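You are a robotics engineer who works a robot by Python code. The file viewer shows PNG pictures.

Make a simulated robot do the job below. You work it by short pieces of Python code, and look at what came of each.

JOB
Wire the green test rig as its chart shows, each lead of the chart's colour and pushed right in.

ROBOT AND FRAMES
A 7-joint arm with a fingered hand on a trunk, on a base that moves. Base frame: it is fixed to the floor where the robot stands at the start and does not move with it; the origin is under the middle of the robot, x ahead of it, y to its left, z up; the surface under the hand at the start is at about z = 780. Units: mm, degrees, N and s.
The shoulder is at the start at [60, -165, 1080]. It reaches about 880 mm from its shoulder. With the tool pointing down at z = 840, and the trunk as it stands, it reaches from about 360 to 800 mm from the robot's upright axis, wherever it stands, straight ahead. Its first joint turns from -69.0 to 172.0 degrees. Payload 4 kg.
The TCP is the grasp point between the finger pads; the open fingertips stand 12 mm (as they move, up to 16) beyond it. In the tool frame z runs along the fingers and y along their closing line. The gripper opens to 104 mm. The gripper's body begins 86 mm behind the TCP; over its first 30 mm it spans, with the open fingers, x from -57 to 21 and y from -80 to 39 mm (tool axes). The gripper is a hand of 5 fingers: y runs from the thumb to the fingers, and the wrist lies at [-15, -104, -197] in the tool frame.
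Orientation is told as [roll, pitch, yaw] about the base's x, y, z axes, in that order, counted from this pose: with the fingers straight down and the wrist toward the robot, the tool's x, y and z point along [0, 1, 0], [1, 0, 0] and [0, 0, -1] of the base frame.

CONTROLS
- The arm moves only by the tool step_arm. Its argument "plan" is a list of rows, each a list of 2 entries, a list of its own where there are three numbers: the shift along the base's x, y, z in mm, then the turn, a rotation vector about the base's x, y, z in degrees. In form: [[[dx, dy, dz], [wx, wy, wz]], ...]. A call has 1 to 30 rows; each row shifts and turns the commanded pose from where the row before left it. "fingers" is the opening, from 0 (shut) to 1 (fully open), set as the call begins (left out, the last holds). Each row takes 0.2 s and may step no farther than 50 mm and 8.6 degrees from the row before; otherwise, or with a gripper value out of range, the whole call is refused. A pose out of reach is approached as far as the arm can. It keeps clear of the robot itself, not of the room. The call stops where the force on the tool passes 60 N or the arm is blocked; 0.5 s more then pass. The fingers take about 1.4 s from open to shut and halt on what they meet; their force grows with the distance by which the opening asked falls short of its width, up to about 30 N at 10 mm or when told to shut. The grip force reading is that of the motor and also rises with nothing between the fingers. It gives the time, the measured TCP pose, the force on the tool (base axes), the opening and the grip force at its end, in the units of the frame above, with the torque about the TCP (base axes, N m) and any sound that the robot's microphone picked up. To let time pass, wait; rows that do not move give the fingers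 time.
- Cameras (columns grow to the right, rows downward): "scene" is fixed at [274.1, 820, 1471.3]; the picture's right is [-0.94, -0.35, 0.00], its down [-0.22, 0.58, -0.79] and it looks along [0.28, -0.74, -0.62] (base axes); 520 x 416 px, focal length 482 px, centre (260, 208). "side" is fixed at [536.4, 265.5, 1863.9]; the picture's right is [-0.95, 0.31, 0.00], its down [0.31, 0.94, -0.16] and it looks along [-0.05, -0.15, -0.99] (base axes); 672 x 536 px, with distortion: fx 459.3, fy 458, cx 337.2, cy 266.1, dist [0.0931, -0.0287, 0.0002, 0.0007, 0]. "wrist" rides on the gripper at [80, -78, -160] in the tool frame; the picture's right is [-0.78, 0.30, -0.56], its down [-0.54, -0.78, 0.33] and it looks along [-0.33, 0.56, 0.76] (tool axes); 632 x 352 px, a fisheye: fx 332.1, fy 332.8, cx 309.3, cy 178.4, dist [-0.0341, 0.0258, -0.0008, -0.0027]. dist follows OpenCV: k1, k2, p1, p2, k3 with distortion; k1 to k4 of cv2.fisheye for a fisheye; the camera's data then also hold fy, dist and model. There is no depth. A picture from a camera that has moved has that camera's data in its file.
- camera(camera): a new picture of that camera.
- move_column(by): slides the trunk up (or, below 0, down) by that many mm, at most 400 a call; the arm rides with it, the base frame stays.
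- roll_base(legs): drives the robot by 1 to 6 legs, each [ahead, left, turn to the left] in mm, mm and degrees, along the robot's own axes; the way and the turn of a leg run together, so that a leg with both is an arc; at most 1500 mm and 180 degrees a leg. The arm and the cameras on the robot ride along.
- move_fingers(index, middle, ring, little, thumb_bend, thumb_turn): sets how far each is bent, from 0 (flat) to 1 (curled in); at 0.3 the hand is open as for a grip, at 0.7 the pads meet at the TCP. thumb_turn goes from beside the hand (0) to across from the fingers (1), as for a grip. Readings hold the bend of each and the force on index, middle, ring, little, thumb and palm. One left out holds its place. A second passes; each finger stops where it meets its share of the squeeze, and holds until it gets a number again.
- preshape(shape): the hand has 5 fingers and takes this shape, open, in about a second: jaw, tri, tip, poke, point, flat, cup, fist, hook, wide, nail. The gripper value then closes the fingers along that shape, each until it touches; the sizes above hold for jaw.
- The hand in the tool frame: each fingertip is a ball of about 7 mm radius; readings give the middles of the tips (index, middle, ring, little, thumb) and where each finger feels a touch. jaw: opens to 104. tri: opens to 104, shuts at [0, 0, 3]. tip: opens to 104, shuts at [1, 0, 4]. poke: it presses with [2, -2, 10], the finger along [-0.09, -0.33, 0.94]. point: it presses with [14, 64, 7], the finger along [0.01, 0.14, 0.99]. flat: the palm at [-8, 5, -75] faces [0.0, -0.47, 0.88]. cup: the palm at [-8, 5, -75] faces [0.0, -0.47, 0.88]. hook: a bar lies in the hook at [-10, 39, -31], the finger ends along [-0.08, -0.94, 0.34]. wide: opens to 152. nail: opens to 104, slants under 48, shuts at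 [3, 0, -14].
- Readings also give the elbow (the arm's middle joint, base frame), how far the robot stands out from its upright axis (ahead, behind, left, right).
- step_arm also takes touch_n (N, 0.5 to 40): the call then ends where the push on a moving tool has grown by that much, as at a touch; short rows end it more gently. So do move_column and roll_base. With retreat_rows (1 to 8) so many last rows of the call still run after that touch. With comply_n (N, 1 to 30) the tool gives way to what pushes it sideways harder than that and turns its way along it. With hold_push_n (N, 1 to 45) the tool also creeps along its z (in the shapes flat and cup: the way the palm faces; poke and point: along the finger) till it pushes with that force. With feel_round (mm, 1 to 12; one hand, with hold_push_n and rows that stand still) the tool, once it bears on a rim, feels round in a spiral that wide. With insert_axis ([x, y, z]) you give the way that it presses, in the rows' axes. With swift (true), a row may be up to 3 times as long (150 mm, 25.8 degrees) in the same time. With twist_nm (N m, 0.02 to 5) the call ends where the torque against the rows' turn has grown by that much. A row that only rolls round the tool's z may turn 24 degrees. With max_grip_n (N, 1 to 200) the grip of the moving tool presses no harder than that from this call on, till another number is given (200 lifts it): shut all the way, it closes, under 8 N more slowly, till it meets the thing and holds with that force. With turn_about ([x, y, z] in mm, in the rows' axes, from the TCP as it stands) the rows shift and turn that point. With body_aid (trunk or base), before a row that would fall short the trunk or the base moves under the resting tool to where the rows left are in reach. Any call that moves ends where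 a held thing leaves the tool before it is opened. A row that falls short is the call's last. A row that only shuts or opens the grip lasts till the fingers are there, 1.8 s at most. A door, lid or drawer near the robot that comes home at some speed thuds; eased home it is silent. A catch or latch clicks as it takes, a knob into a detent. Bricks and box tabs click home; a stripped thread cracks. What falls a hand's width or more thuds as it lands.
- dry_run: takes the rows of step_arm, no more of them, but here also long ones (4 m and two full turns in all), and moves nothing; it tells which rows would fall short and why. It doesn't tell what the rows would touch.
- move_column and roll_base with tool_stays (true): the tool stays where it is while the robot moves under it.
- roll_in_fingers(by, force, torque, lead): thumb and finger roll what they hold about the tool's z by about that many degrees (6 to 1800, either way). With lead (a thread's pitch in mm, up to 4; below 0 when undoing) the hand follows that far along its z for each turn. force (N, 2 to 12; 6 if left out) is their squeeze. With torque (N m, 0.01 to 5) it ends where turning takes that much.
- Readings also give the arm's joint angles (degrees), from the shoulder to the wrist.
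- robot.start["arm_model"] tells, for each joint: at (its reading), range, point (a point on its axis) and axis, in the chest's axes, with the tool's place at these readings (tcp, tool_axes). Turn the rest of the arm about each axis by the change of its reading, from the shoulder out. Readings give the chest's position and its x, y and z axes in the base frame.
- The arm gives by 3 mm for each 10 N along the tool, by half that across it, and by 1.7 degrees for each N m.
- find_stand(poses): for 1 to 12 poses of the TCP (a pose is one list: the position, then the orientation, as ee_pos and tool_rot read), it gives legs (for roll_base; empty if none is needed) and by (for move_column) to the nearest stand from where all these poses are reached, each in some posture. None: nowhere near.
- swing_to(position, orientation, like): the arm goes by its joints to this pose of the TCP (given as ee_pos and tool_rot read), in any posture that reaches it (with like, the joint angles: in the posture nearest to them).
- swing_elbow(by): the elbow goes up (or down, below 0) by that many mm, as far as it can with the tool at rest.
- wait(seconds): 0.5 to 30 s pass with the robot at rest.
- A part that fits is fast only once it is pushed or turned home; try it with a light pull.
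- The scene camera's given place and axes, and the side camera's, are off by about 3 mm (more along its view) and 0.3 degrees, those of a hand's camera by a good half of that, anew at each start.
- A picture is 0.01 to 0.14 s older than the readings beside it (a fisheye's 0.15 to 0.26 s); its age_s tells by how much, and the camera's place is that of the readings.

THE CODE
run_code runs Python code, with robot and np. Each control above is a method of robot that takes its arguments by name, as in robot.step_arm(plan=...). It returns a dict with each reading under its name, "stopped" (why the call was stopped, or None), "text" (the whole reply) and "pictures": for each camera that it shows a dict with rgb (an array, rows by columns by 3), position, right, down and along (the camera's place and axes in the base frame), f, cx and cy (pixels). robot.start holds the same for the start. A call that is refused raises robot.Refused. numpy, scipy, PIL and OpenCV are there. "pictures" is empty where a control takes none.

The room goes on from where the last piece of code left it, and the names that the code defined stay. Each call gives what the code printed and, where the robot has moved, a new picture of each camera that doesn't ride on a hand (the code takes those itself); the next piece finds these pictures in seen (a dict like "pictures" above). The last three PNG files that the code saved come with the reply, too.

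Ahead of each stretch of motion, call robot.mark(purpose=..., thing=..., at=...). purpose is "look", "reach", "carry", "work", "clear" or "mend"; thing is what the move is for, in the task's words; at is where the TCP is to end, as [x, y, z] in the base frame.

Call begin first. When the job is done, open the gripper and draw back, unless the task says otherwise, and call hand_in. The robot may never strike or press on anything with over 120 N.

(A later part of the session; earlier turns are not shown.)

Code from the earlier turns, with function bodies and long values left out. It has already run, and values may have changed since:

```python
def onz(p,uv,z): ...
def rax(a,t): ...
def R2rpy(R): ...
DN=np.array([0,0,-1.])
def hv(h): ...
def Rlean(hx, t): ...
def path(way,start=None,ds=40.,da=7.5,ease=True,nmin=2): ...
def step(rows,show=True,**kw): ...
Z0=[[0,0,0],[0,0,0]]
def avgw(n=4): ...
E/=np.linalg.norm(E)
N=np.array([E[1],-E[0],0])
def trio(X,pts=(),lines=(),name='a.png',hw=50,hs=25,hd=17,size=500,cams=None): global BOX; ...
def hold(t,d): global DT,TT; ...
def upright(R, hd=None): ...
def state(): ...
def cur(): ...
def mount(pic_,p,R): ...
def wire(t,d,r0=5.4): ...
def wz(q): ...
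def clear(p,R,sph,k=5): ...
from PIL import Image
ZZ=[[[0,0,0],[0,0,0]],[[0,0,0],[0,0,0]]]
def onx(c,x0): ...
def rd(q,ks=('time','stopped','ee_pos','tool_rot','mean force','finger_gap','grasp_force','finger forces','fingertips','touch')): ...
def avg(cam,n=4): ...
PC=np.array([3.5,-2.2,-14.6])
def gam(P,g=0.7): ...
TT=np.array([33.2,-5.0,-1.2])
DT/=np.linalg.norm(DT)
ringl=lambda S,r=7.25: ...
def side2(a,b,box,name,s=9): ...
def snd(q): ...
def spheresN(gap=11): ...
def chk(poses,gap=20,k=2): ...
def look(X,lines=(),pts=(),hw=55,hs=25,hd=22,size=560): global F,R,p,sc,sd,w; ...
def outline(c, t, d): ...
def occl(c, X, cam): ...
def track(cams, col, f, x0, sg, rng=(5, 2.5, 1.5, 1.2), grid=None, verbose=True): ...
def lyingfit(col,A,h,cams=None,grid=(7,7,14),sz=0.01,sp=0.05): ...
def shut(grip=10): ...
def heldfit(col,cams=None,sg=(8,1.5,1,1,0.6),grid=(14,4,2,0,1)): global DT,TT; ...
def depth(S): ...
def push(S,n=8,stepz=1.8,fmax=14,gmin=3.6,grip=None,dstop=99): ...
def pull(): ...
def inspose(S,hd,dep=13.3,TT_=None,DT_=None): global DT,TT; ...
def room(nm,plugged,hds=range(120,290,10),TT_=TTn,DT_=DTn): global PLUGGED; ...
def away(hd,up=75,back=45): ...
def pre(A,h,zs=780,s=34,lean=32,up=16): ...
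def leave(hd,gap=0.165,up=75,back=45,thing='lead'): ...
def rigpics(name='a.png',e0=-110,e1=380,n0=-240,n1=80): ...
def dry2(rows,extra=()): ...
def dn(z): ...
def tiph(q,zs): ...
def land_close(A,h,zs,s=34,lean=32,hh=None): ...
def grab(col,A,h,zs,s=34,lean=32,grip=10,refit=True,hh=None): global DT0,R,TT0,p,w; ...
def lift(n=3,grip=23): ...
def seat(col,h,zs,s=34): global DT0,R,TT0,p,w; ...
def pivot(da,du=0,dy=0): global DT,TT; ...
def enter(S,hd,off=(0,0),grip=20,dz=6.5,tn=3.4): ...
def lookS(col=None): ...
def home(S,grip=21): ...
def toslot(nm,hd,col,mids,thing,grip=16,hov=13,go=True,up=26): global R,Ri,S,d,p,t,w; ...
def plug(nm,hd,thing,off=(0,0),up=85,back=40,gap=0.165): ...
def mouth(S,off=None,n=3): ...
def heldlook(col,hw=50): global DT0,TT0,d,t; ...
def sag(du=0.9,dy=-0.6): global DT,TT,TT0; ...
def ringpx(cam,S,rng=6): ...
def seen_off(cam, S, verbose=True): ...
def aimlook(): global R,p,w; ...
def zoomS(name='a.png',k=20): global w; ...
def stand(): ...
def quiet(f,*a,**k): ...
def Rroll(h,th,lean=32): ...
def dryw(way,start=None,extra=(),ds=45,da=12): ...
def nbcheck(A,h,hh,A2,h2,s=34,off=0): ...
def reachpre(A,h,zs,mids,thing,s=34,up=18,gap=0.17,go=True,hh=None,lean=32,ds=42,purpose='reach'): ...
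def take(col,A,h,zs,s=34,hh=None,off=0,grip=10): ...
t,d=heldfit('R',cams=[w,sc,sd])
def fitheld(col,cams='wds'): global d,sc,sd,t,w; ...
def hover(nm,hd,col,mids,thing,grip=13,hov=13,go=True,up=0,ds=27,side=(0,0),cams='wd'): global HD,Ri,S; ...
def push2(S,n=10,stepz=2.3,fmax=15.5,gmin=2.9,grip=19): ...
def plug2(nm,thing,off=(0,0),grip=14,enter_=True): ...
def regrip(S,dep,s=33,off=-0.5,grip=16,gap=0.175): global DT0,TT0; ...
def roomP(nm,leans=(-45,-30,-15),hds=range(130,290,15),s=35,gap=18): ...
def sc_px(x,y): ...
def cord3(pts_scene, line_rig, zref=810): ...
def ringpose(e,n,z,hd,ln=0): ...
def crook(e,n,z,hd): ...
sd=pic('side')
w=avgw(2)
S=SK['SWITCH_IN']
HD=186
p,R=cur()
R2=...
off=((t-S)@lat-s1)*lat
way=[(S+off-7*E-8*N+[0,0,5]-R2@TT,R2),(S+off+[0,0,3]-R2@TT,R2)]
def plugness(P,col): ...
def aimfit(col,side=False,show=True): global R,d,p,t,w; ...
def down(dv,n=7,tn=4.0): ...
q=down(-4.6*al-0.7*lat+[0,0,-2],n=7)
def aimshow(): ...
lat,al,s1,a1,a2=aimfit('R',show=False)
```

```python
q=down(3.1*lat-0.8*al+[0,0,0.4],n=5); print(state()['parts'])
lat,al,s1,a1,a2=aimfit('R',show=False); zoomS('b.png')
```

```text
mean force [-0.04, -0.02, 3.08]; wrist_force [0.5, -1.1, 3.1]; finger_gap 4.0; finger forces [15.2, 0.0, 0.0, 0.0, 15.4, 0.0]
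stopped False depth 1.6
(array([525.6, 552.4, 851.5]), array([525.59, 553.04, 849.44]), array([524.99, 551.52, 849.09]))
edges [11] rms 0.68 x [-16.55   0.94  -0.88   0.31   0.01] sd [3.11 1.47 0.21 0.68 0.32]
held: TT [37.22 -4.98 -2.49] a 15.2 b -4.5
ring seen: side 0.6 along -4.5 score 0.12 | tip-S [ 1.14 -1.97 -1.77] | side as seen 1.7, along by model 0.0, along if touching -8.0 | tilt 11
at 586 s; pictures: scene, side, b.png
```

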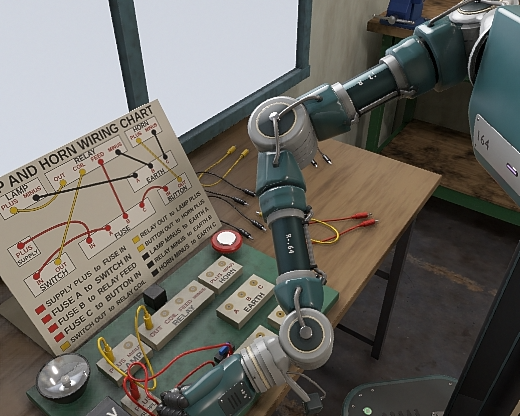

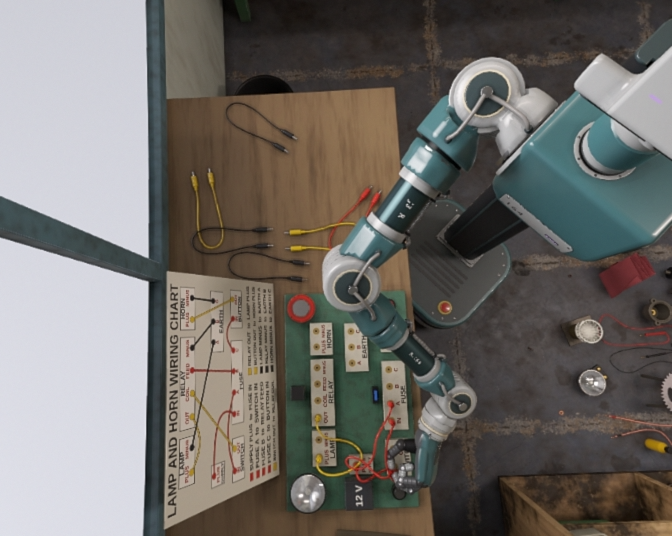

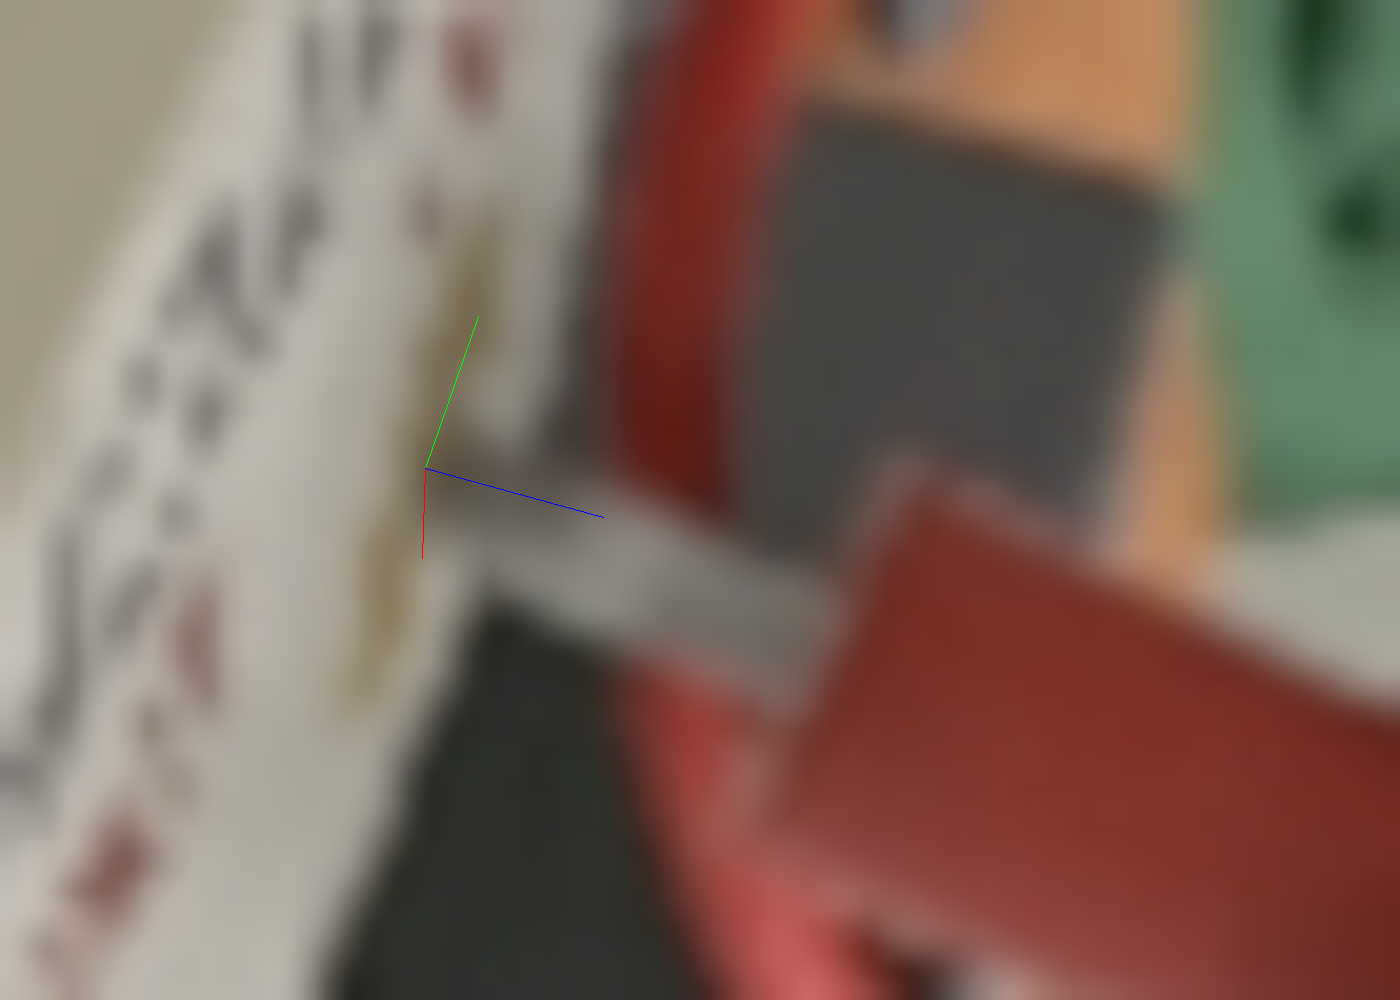

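```python
p,R=cur(); dd=np.array([-0.185,0.03,-0.982]); dd/=np.linalg.norm(dd); hold(S-[0,0,1.4],dd); print(TT,(TT-PC)@np.cross(DT,[0,1,0]))
Ri=upright(R); print(R2rpy(Ri),clear(S-[0,0,13.6]-Ri@TT,Ri,spheresN(7),4))
rows=path([(S-[0,0,3.2]-Ri@TT,Ri)],ds=2,da=2.3,ease=False)[0]
if dry2(rows,dn(16)):
    q=step(rows+ZZ,show=False,max_grip_n=15); rd(q,('mean force','finger_gap','finger forces')); print(depth(S))
    look(S+[0,0,14],lines=wire(S-[0,0,3.2],DN,6),hw=45,hs=22,hd=20,size=640)
```

```text
[37.52 -2.93 -3.51] 1.6459376113077537
[-74.59  -3.26  93.44] [(13.3, 'tIP', 'SWITCH'), (14.1, 'iDIP', 'knob'), (14.3, 'ttip', 'SWITCH'), (14.9, 'iPIP', 'knob')]
mean force [0.08, 0.03, 4.2]; finger_gap 4.1; finger forces [14.4, 0.0, 0.0, 0.0, 14.4, 0.0]
3.6187951504832654
at 588 s; pictures: scene, side, a.png
```

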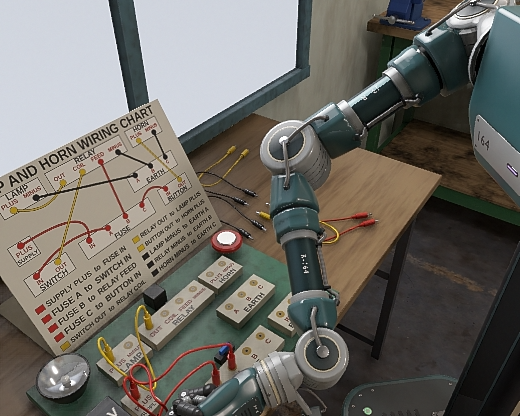

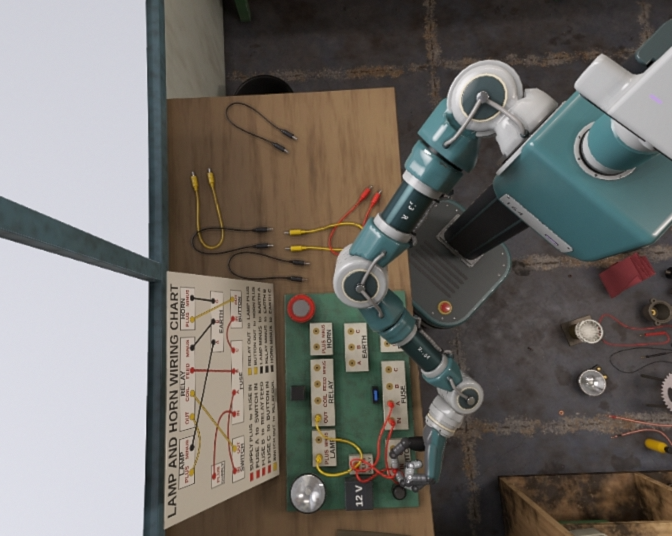

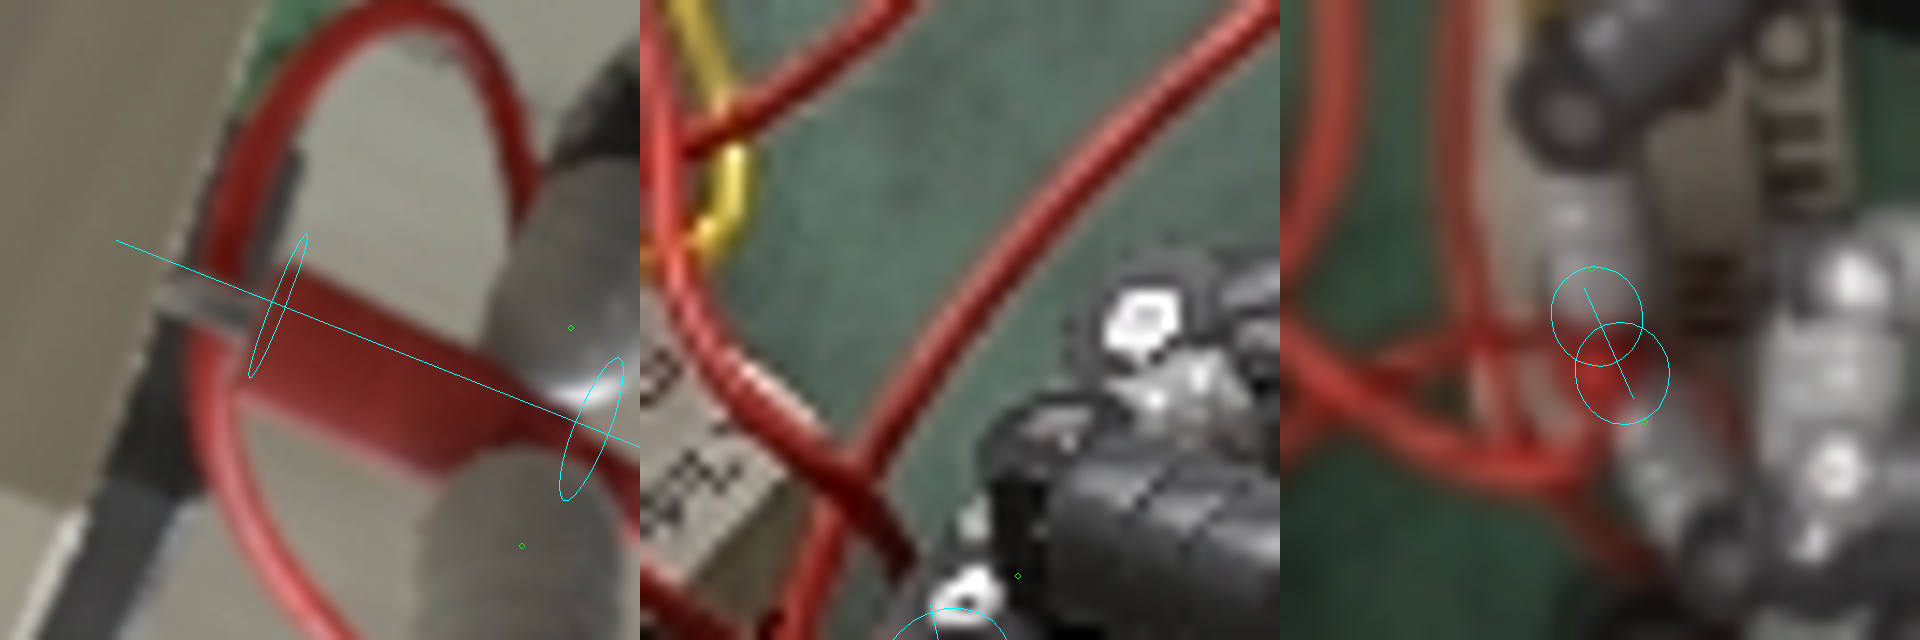

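```python
for i in range(3):
    q=step([[(-0.6*lat*(i<2)+[0,0,-2.0]).tolist(),[0,0,0]]]+ZZ,show=False); print('%.1f'%depth(S),q['mean force'],q['finger_gap'],q['finger forces'][0],snd(q))
    if depth(S)>7.2 or q['finger_gap']<3: break
look(S+[0,0,14],lines=wire(S-[0,0,7],DN,6),hw=45,hs=22,hd=20,size=640)
```

```text
5.8 [-0.14, 0.28, 3.7] 4.1 14.6 []
6.3 [-0.16, -0.33, 5.09] 3.8 14.6 []
8.6 [0.41, 0.24, 7.86] 3.8 14.8 []
at 590 s; pictures: scene, side, a.png
```

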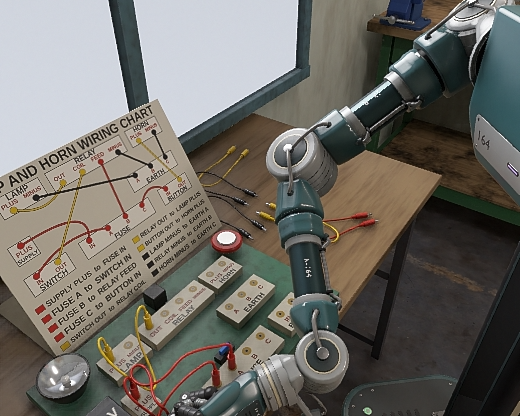

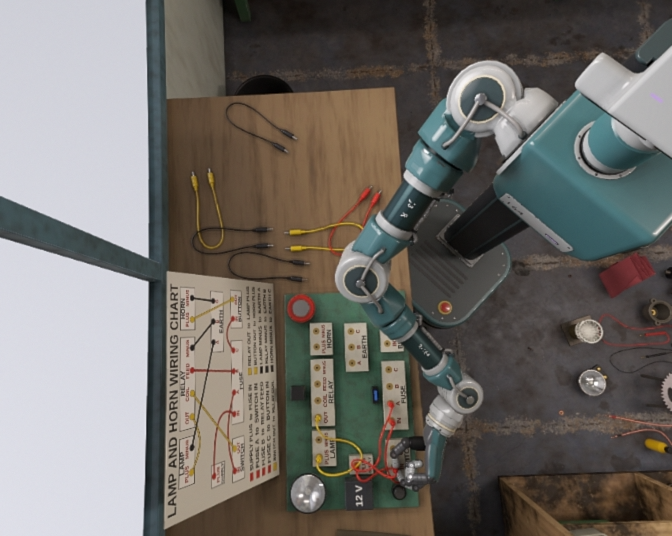

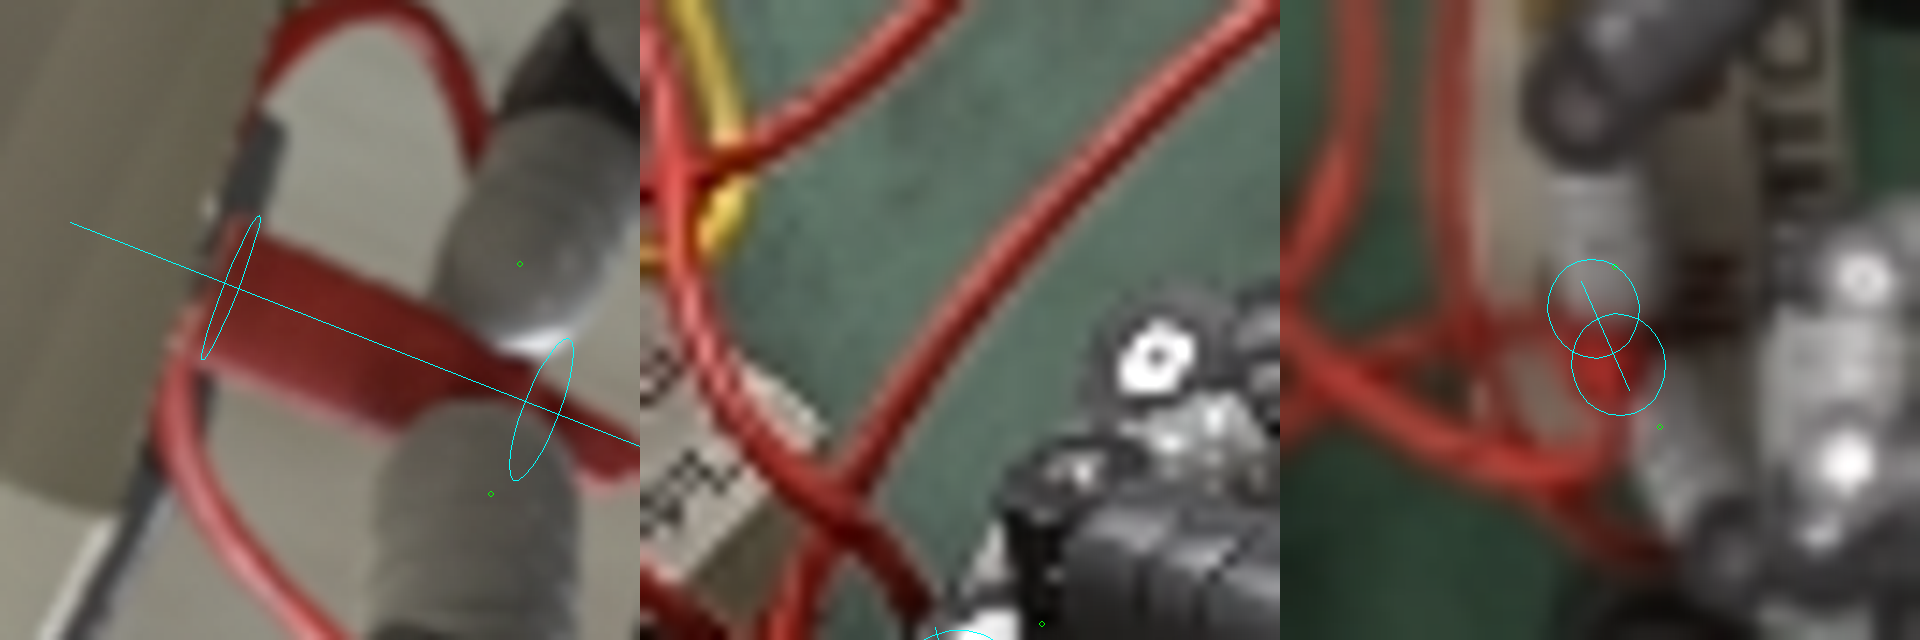

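```python
p,R=cur(); G=S+[0,0,19.0]+0.3*hv(HD); pg=G-R@PC; print(pg-p,clear(pg,R,spheresN(19),4))
robot.mark(purpose='mend',thing='cord under the plug in SWITCH IN',at=pg.tolist())
q=step(dn(-2.5)+[Z0],fingers=0.185,show=False)
p,R=cur(); way=[(p+16*hv(HD)+[0,0,1],R),(pg+34*hv(HD)+[0,0,4],R),(pg+30*hv(HD),R)]
q=step(path(way,ds=10)[0],show=False)
q=step(path([(pg,R)],ds=5,ease=False)[0]+ZZ,touch_n=4,show=False); rd(q,('stopped','mean force','finger forces'))
look(S+[0,0,14],lines=wire(S-[0,0,8],DN,6),hw=50,hs=22,hd=22,size=640)
```

```text
[ 3.93  1.3  -8.11] [(8.1, 'iDIP', 'knob'), (9.8, 'tIP', 'SWITCH'), (10.8, 'ttip', 'SWITCH'), (12.1, 'iPIP', 'knob')]
stopped None; mean force [0.43, 0.25, 0.13]; finger forces [0.0, 0.1, 0.0, 0.0, 0.0, 0.0]
at 594 s; pictures: scene, side, a.png
```

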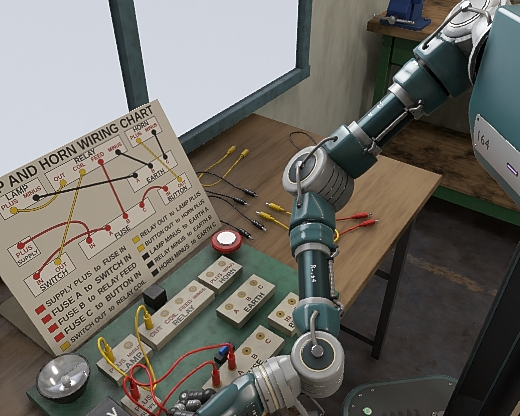

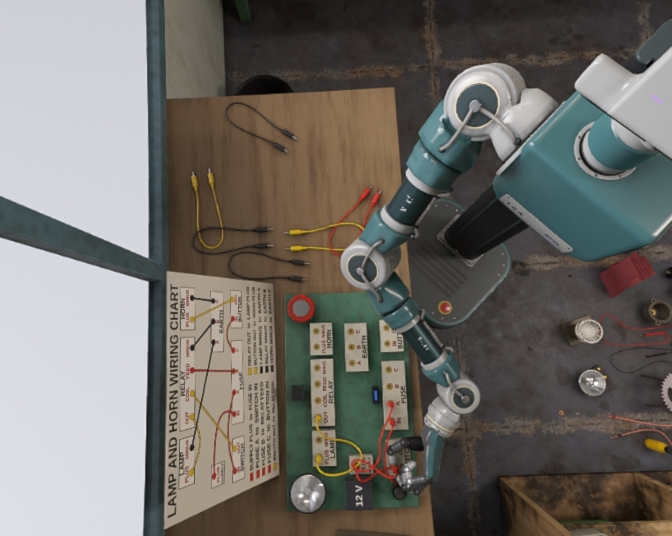

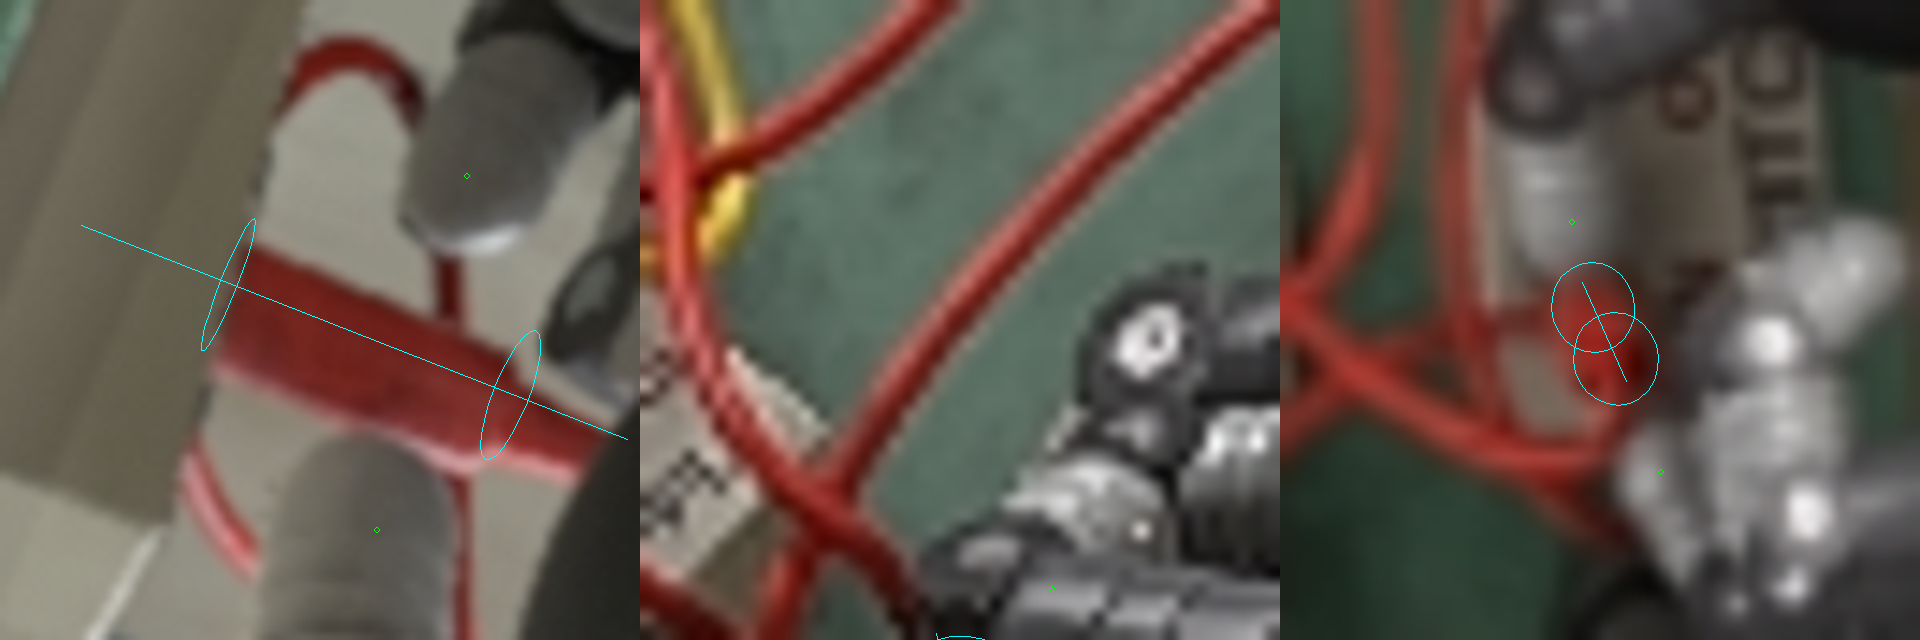

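```python
p,R=cur(); print(clear(p+[0,0,2],R,spheresN(42),3))
q=step([[(3*hv(HD)+[0,0,2.5]).tolist(),[0,0,0]]]+[Z0]*3,fingers=0.40,show=False); rd(q,('stopped','mean force','finger forces','fingertips'))
look(S+[0,0,10],lines=[ringl(S)],hw=70,hs=22,hd=24,size=640)
```

```text
[(12.4, 'itip', 'knob'), (12.6, 'iDIP', 'knob'), (14.2, 'tIP', 'SWITCH')]
stopped None; mean force [0.02, -0.03, 0.01]; finger forces [0.0, 0.1, 0.0, 0.0, 0.1, 0.1]; fingertips [[1.2, 27.9, -13.8], [-7.9, -3.4, -47.1], [-24.7, -7.2, -55.5], [-35.3, -8.8, -62.7], [0.6, -29.3, -15.6]]
at 595 s; pictures: scene, side, a.png
```

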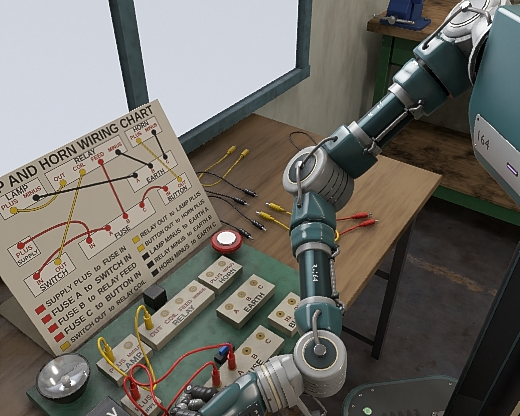

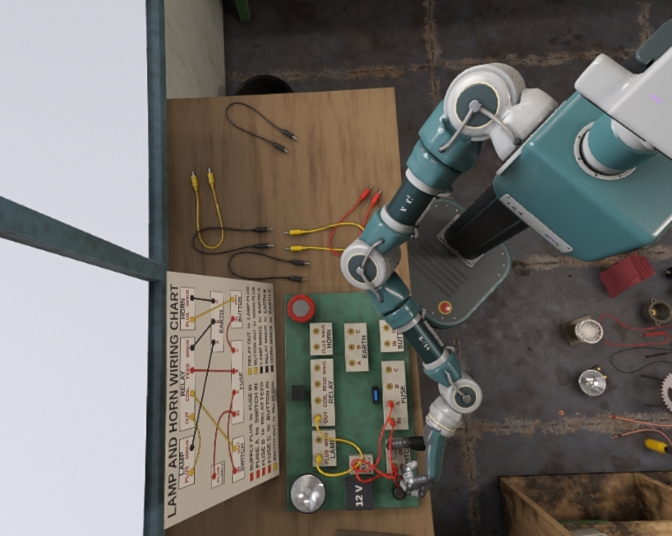

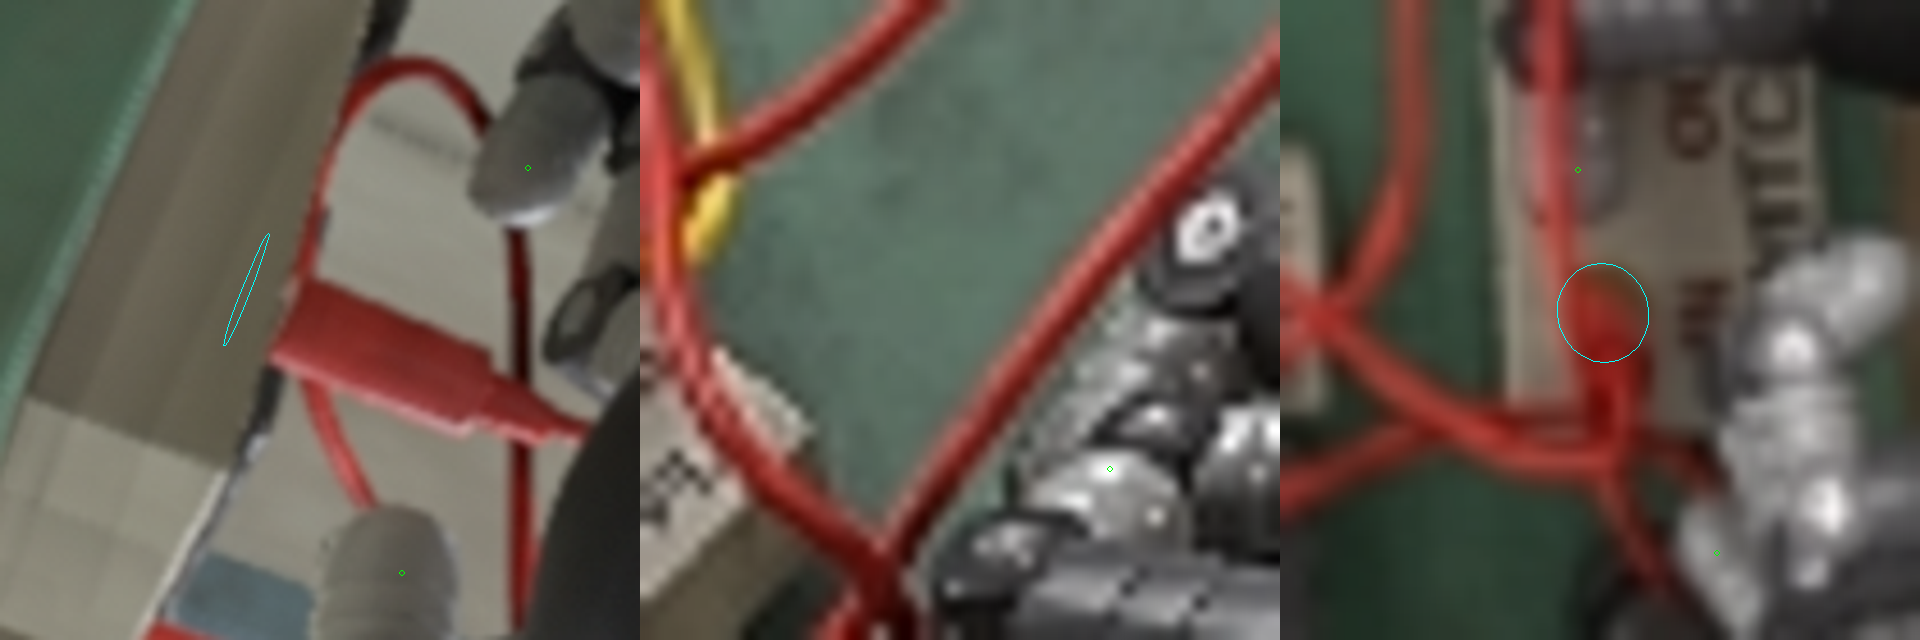

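```python
p,R=cur(); G=S+[0,0,35.5-8.0]-0.5*hv(HD); pg=G-R@PC; print(pg-p)
robot.mark(purpose='work',thing='red lead, SWITCH IN',at=(pg-[0,0,6]).tolist())
q=step(path([(pg,R)],ds=3,ease=False)[0]+[Z0],fingers=0.185,show=False); rd(q,('mean force','wrist_force','finger forces'))
q=step([Z0]*3,fingers=0.0,max_grip_n=16,show=False); rd(q,('mean force','finger_gap','finger forces')); hold(S-[0,0,8],DN); print('s',(TT-PC)@DT)
look(S+[0,0,10],lines=[ringl(S)],hw=60,hs=22,hd=24,size=640)
```

```text
[4.36 0.65 2.38]
mean force None; wrist_force [0.5, 0.3, -0.7]; finger forces [0.0, 0.0, 0.0, 0.0, 0.0, 0.1]
mean force [-0.17, 0.32, 0.16]; finger_gap 4.6; finger forces [14.6, 0.0, 0.0, 0.0, 14.3, 0.1]
s 33.94812320528092
at 598 s; pictures: scene, side, a.png
```

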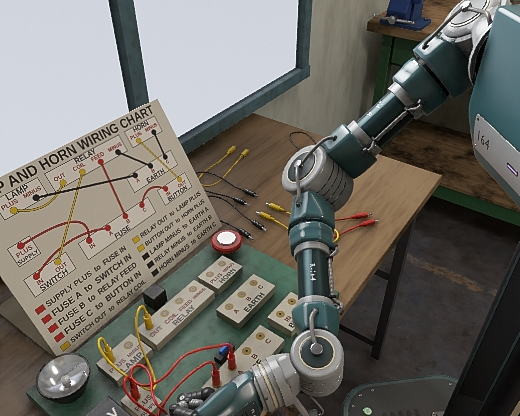

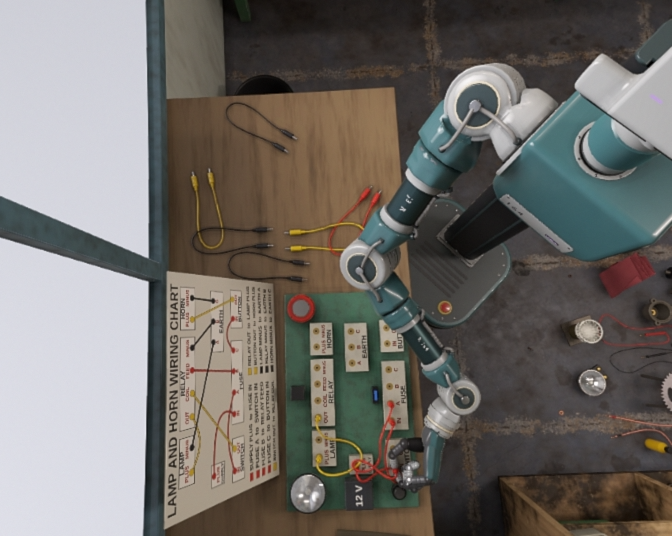

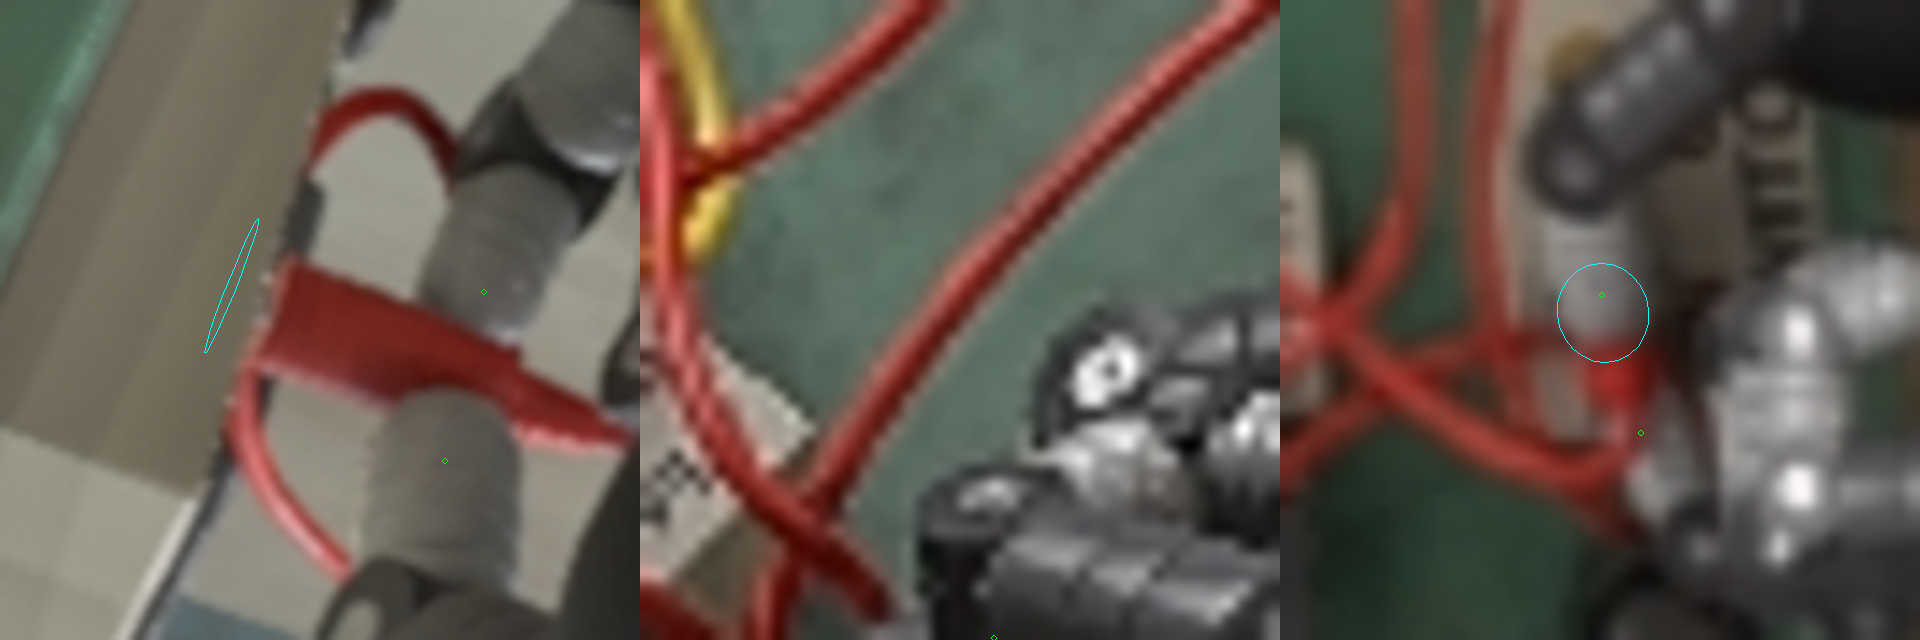

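```python
p,R=cur(); robot.mark(purpose='mend',thing='cord under the plug in SWITCH IN',at=(p+40*hv(HD)+[0,0,60]).tolist())
q=step([[(2*hv(HD)+[0,0,-1]).tolist(),[0,0,0]]]+[Z0]*3,fingers=0.40,show=False)
p,R=cur(); way=[(p+3*hv(HD)+[0,0,16],R),(p+22*hv(HD)+[0,0,34],Rlean(192,-68)),(p+30*hv(215)+[0,0,62],Rlean(205,-55))]
rows,poses=path(way,ds=9,da=5); chk(poses,42)
q=step(rows+ZZ,show=False); rd(q,('stopped','mean force'))
rigpics('b.png'); look(S+[0,0,14],lines=[ringl(S)],hw=60,hs=22,hd=24,size=640)
```

```text
least clearance [((14.3, 'itip', 'knob'), 0), ((17.6, 'itip', 'knob'), 1), ((21.4, 'tP1', 'FUSE_IN'), 2)]
stopped None; mean force [-0.62, 0.02, 0.14]
at 602 s; pictures: scene, side, b.png, a.png
```

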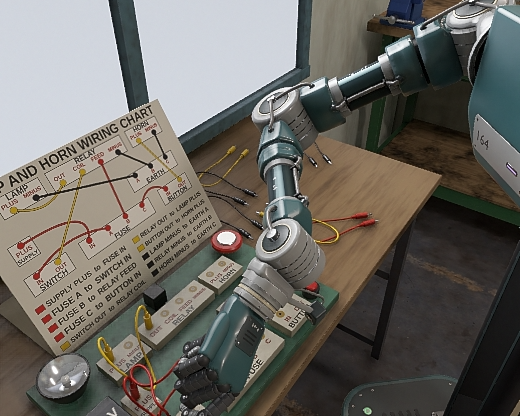

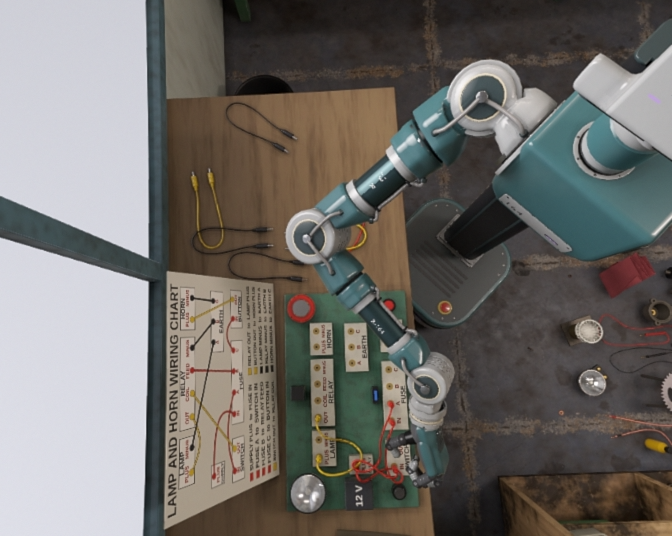

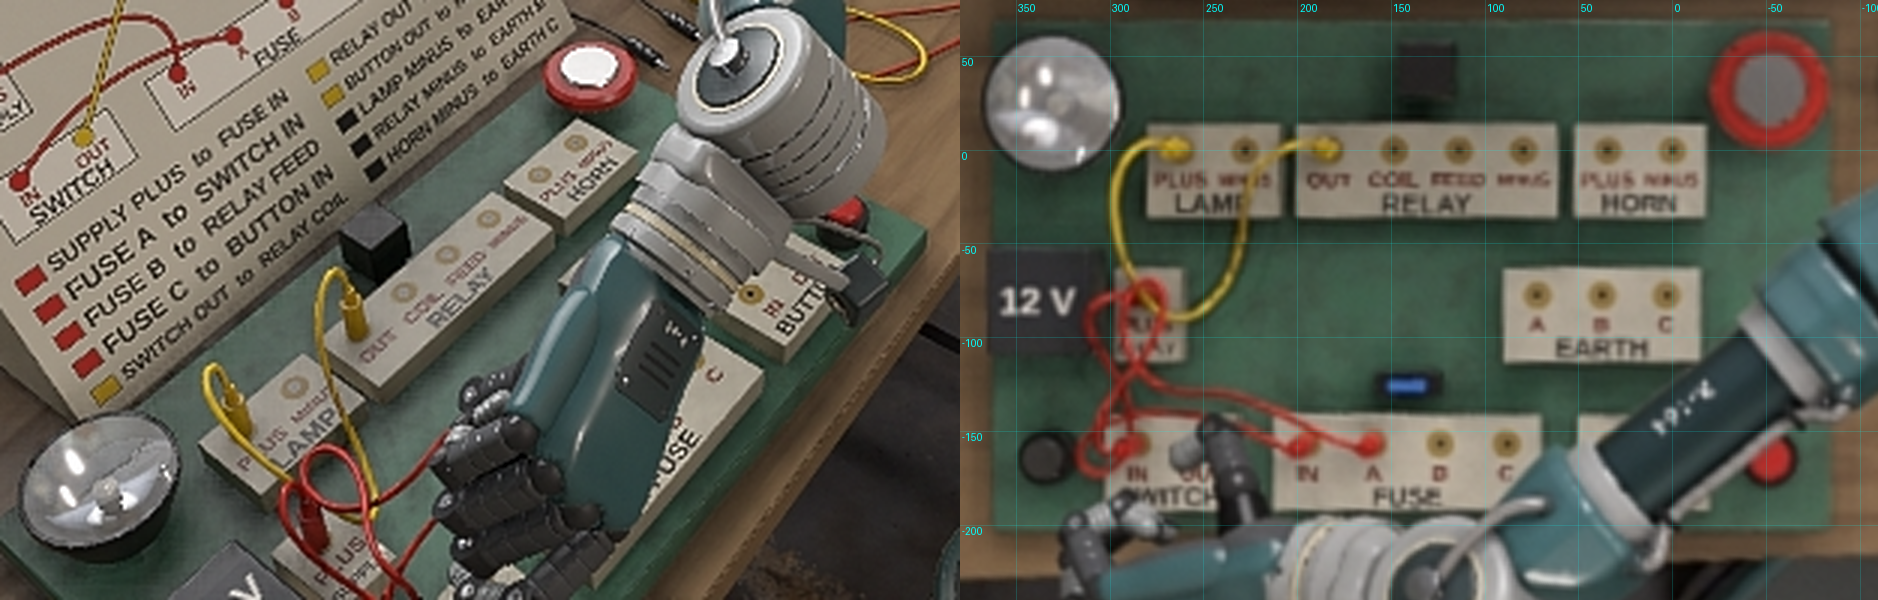

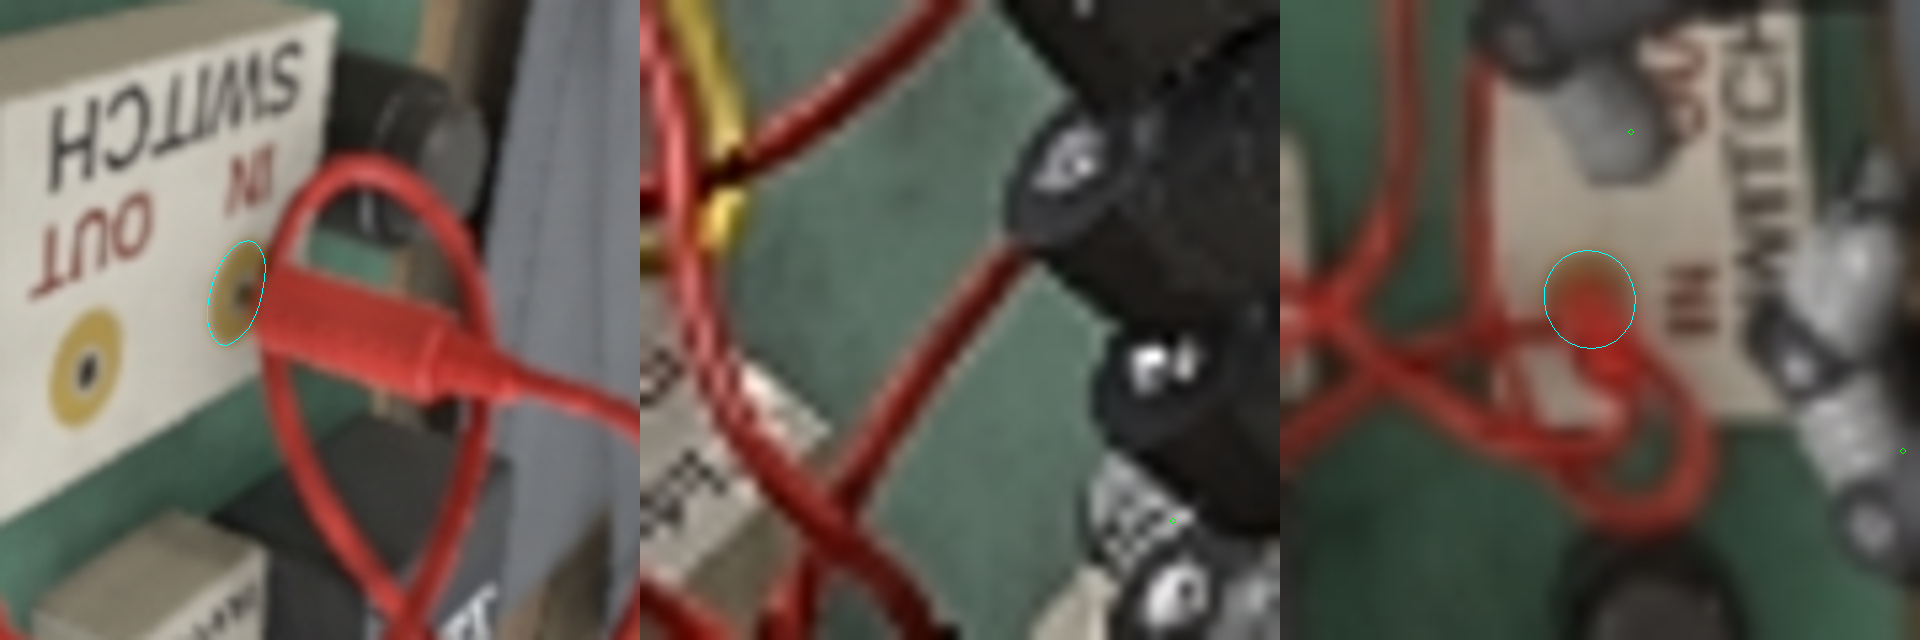

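```python
HD=205; Rr=Rlean(HD,-55); G=np.r_[S[:2],831.0]-1.0*hv(HD); pg=G-Rr@PC; print(clear(pg,Rr,spheresN(19),5))
way=[(pg+38*hv(HD)+[0,0,22],Rr),(pg+34*hv(HD)+[0,0,1],Rr)]
rows,poses=path(way,ds=14); chk(poses,19)
r2=path([(pg,Rr)],start=way[-1],ds=5,ease=False)[0]
if dry2(rows+r2):
    robot.mark(purpose='mend',thing='cord under the plug in SWITCH IN',at=pg.tolist())
    q=step(rows,fingers=0.185,show=False); q=step(r2+ZZ,touch_n=4,show=False); rd(q,('stopped','mean force','finger forces')); print(cur()[0]-pg)
    look(S+[0,0,14],lines=[ringl(S)],hw=60,hs=22,hd=24,size=640)
```

```text
[(4.2, 'ttip', 'SWITCH'), (4.4, 'itip', 'SWITCH'), (5.4, 'iDIP', 'knob'), (7.0, 'iDIP', 'SWITCH'), (8.3, 'tIP', 'SWITCH')]
least clearance [((5.2, 'ttip', 'SWITCH'), 7), ((11.3, 'tMCP', 'FUSE_IN'), 6), ((14.6, 'tP1', 'FUSE_IN'), 5)]
stopped stopped in row 9: the force on the tool changed by as much as was asked; the commanded pose now lies on the row's line, as far along as the tool got; mean force [-4.69, -0.32, -1.26]; finger forces [0.0, 2.9, 0.0, 0.0, 0.0, 0.0]
[-4.01 -2.29  1.24]
at 606 s; pictures: scene, side, a.png
```

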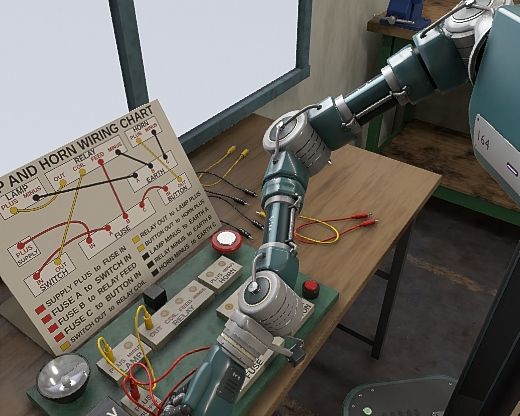

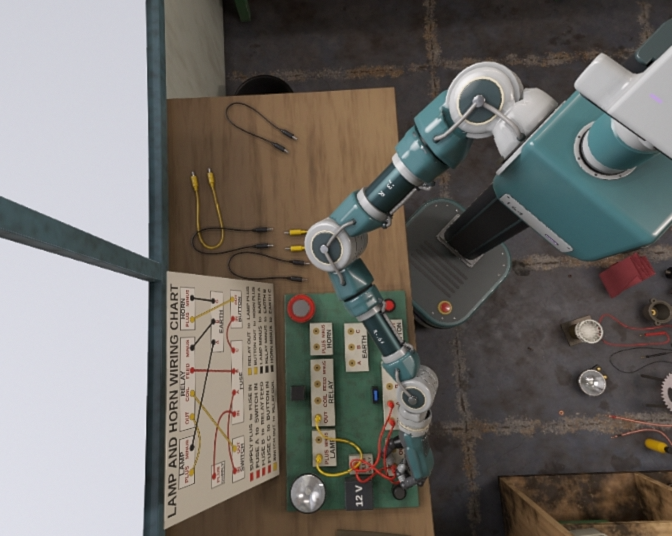

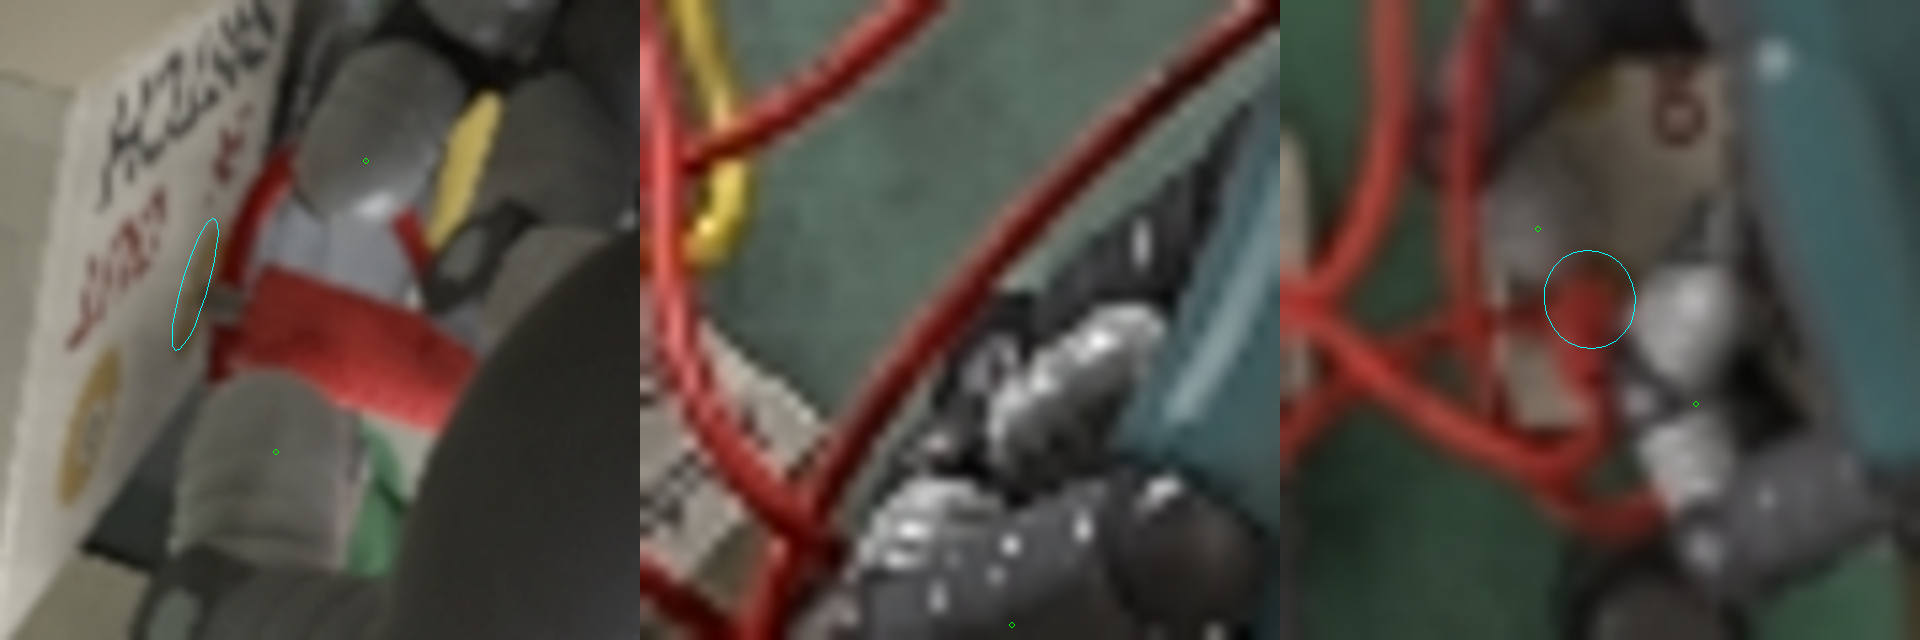

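```python
p,R=cur(); print(clear(p+4*hv(HD)+[0,0,4],R,spheresN(42),3))
q=step([[(3*hv(HD)+[0,0,1.5]).tolist(),[0,0,0]],[(1*hv(HD)+[0,0,2.5]).tolist(),[0,0,0]]]+[Z0]*3,fingers=0.40,show=False); rd(q,('stopped','mean force','finger forces'))
look(S+[0,0,12],lines=[ringl(S)],hw=70,hs=22,hd=26,size=640)
```

```text
[(9.6, 'ttip', 'SWITCH'), (9.6, 'itip', 'SWITCH'), (11.8, 'itip', 'knob')]
stopped None; mean force [-0.01, 0.16, -0.11]; finger forces [0.1, 0.0, 0.0, 0.0, 0.1, 0.1]
at 607 s; pictures: scene, side, a.png
```

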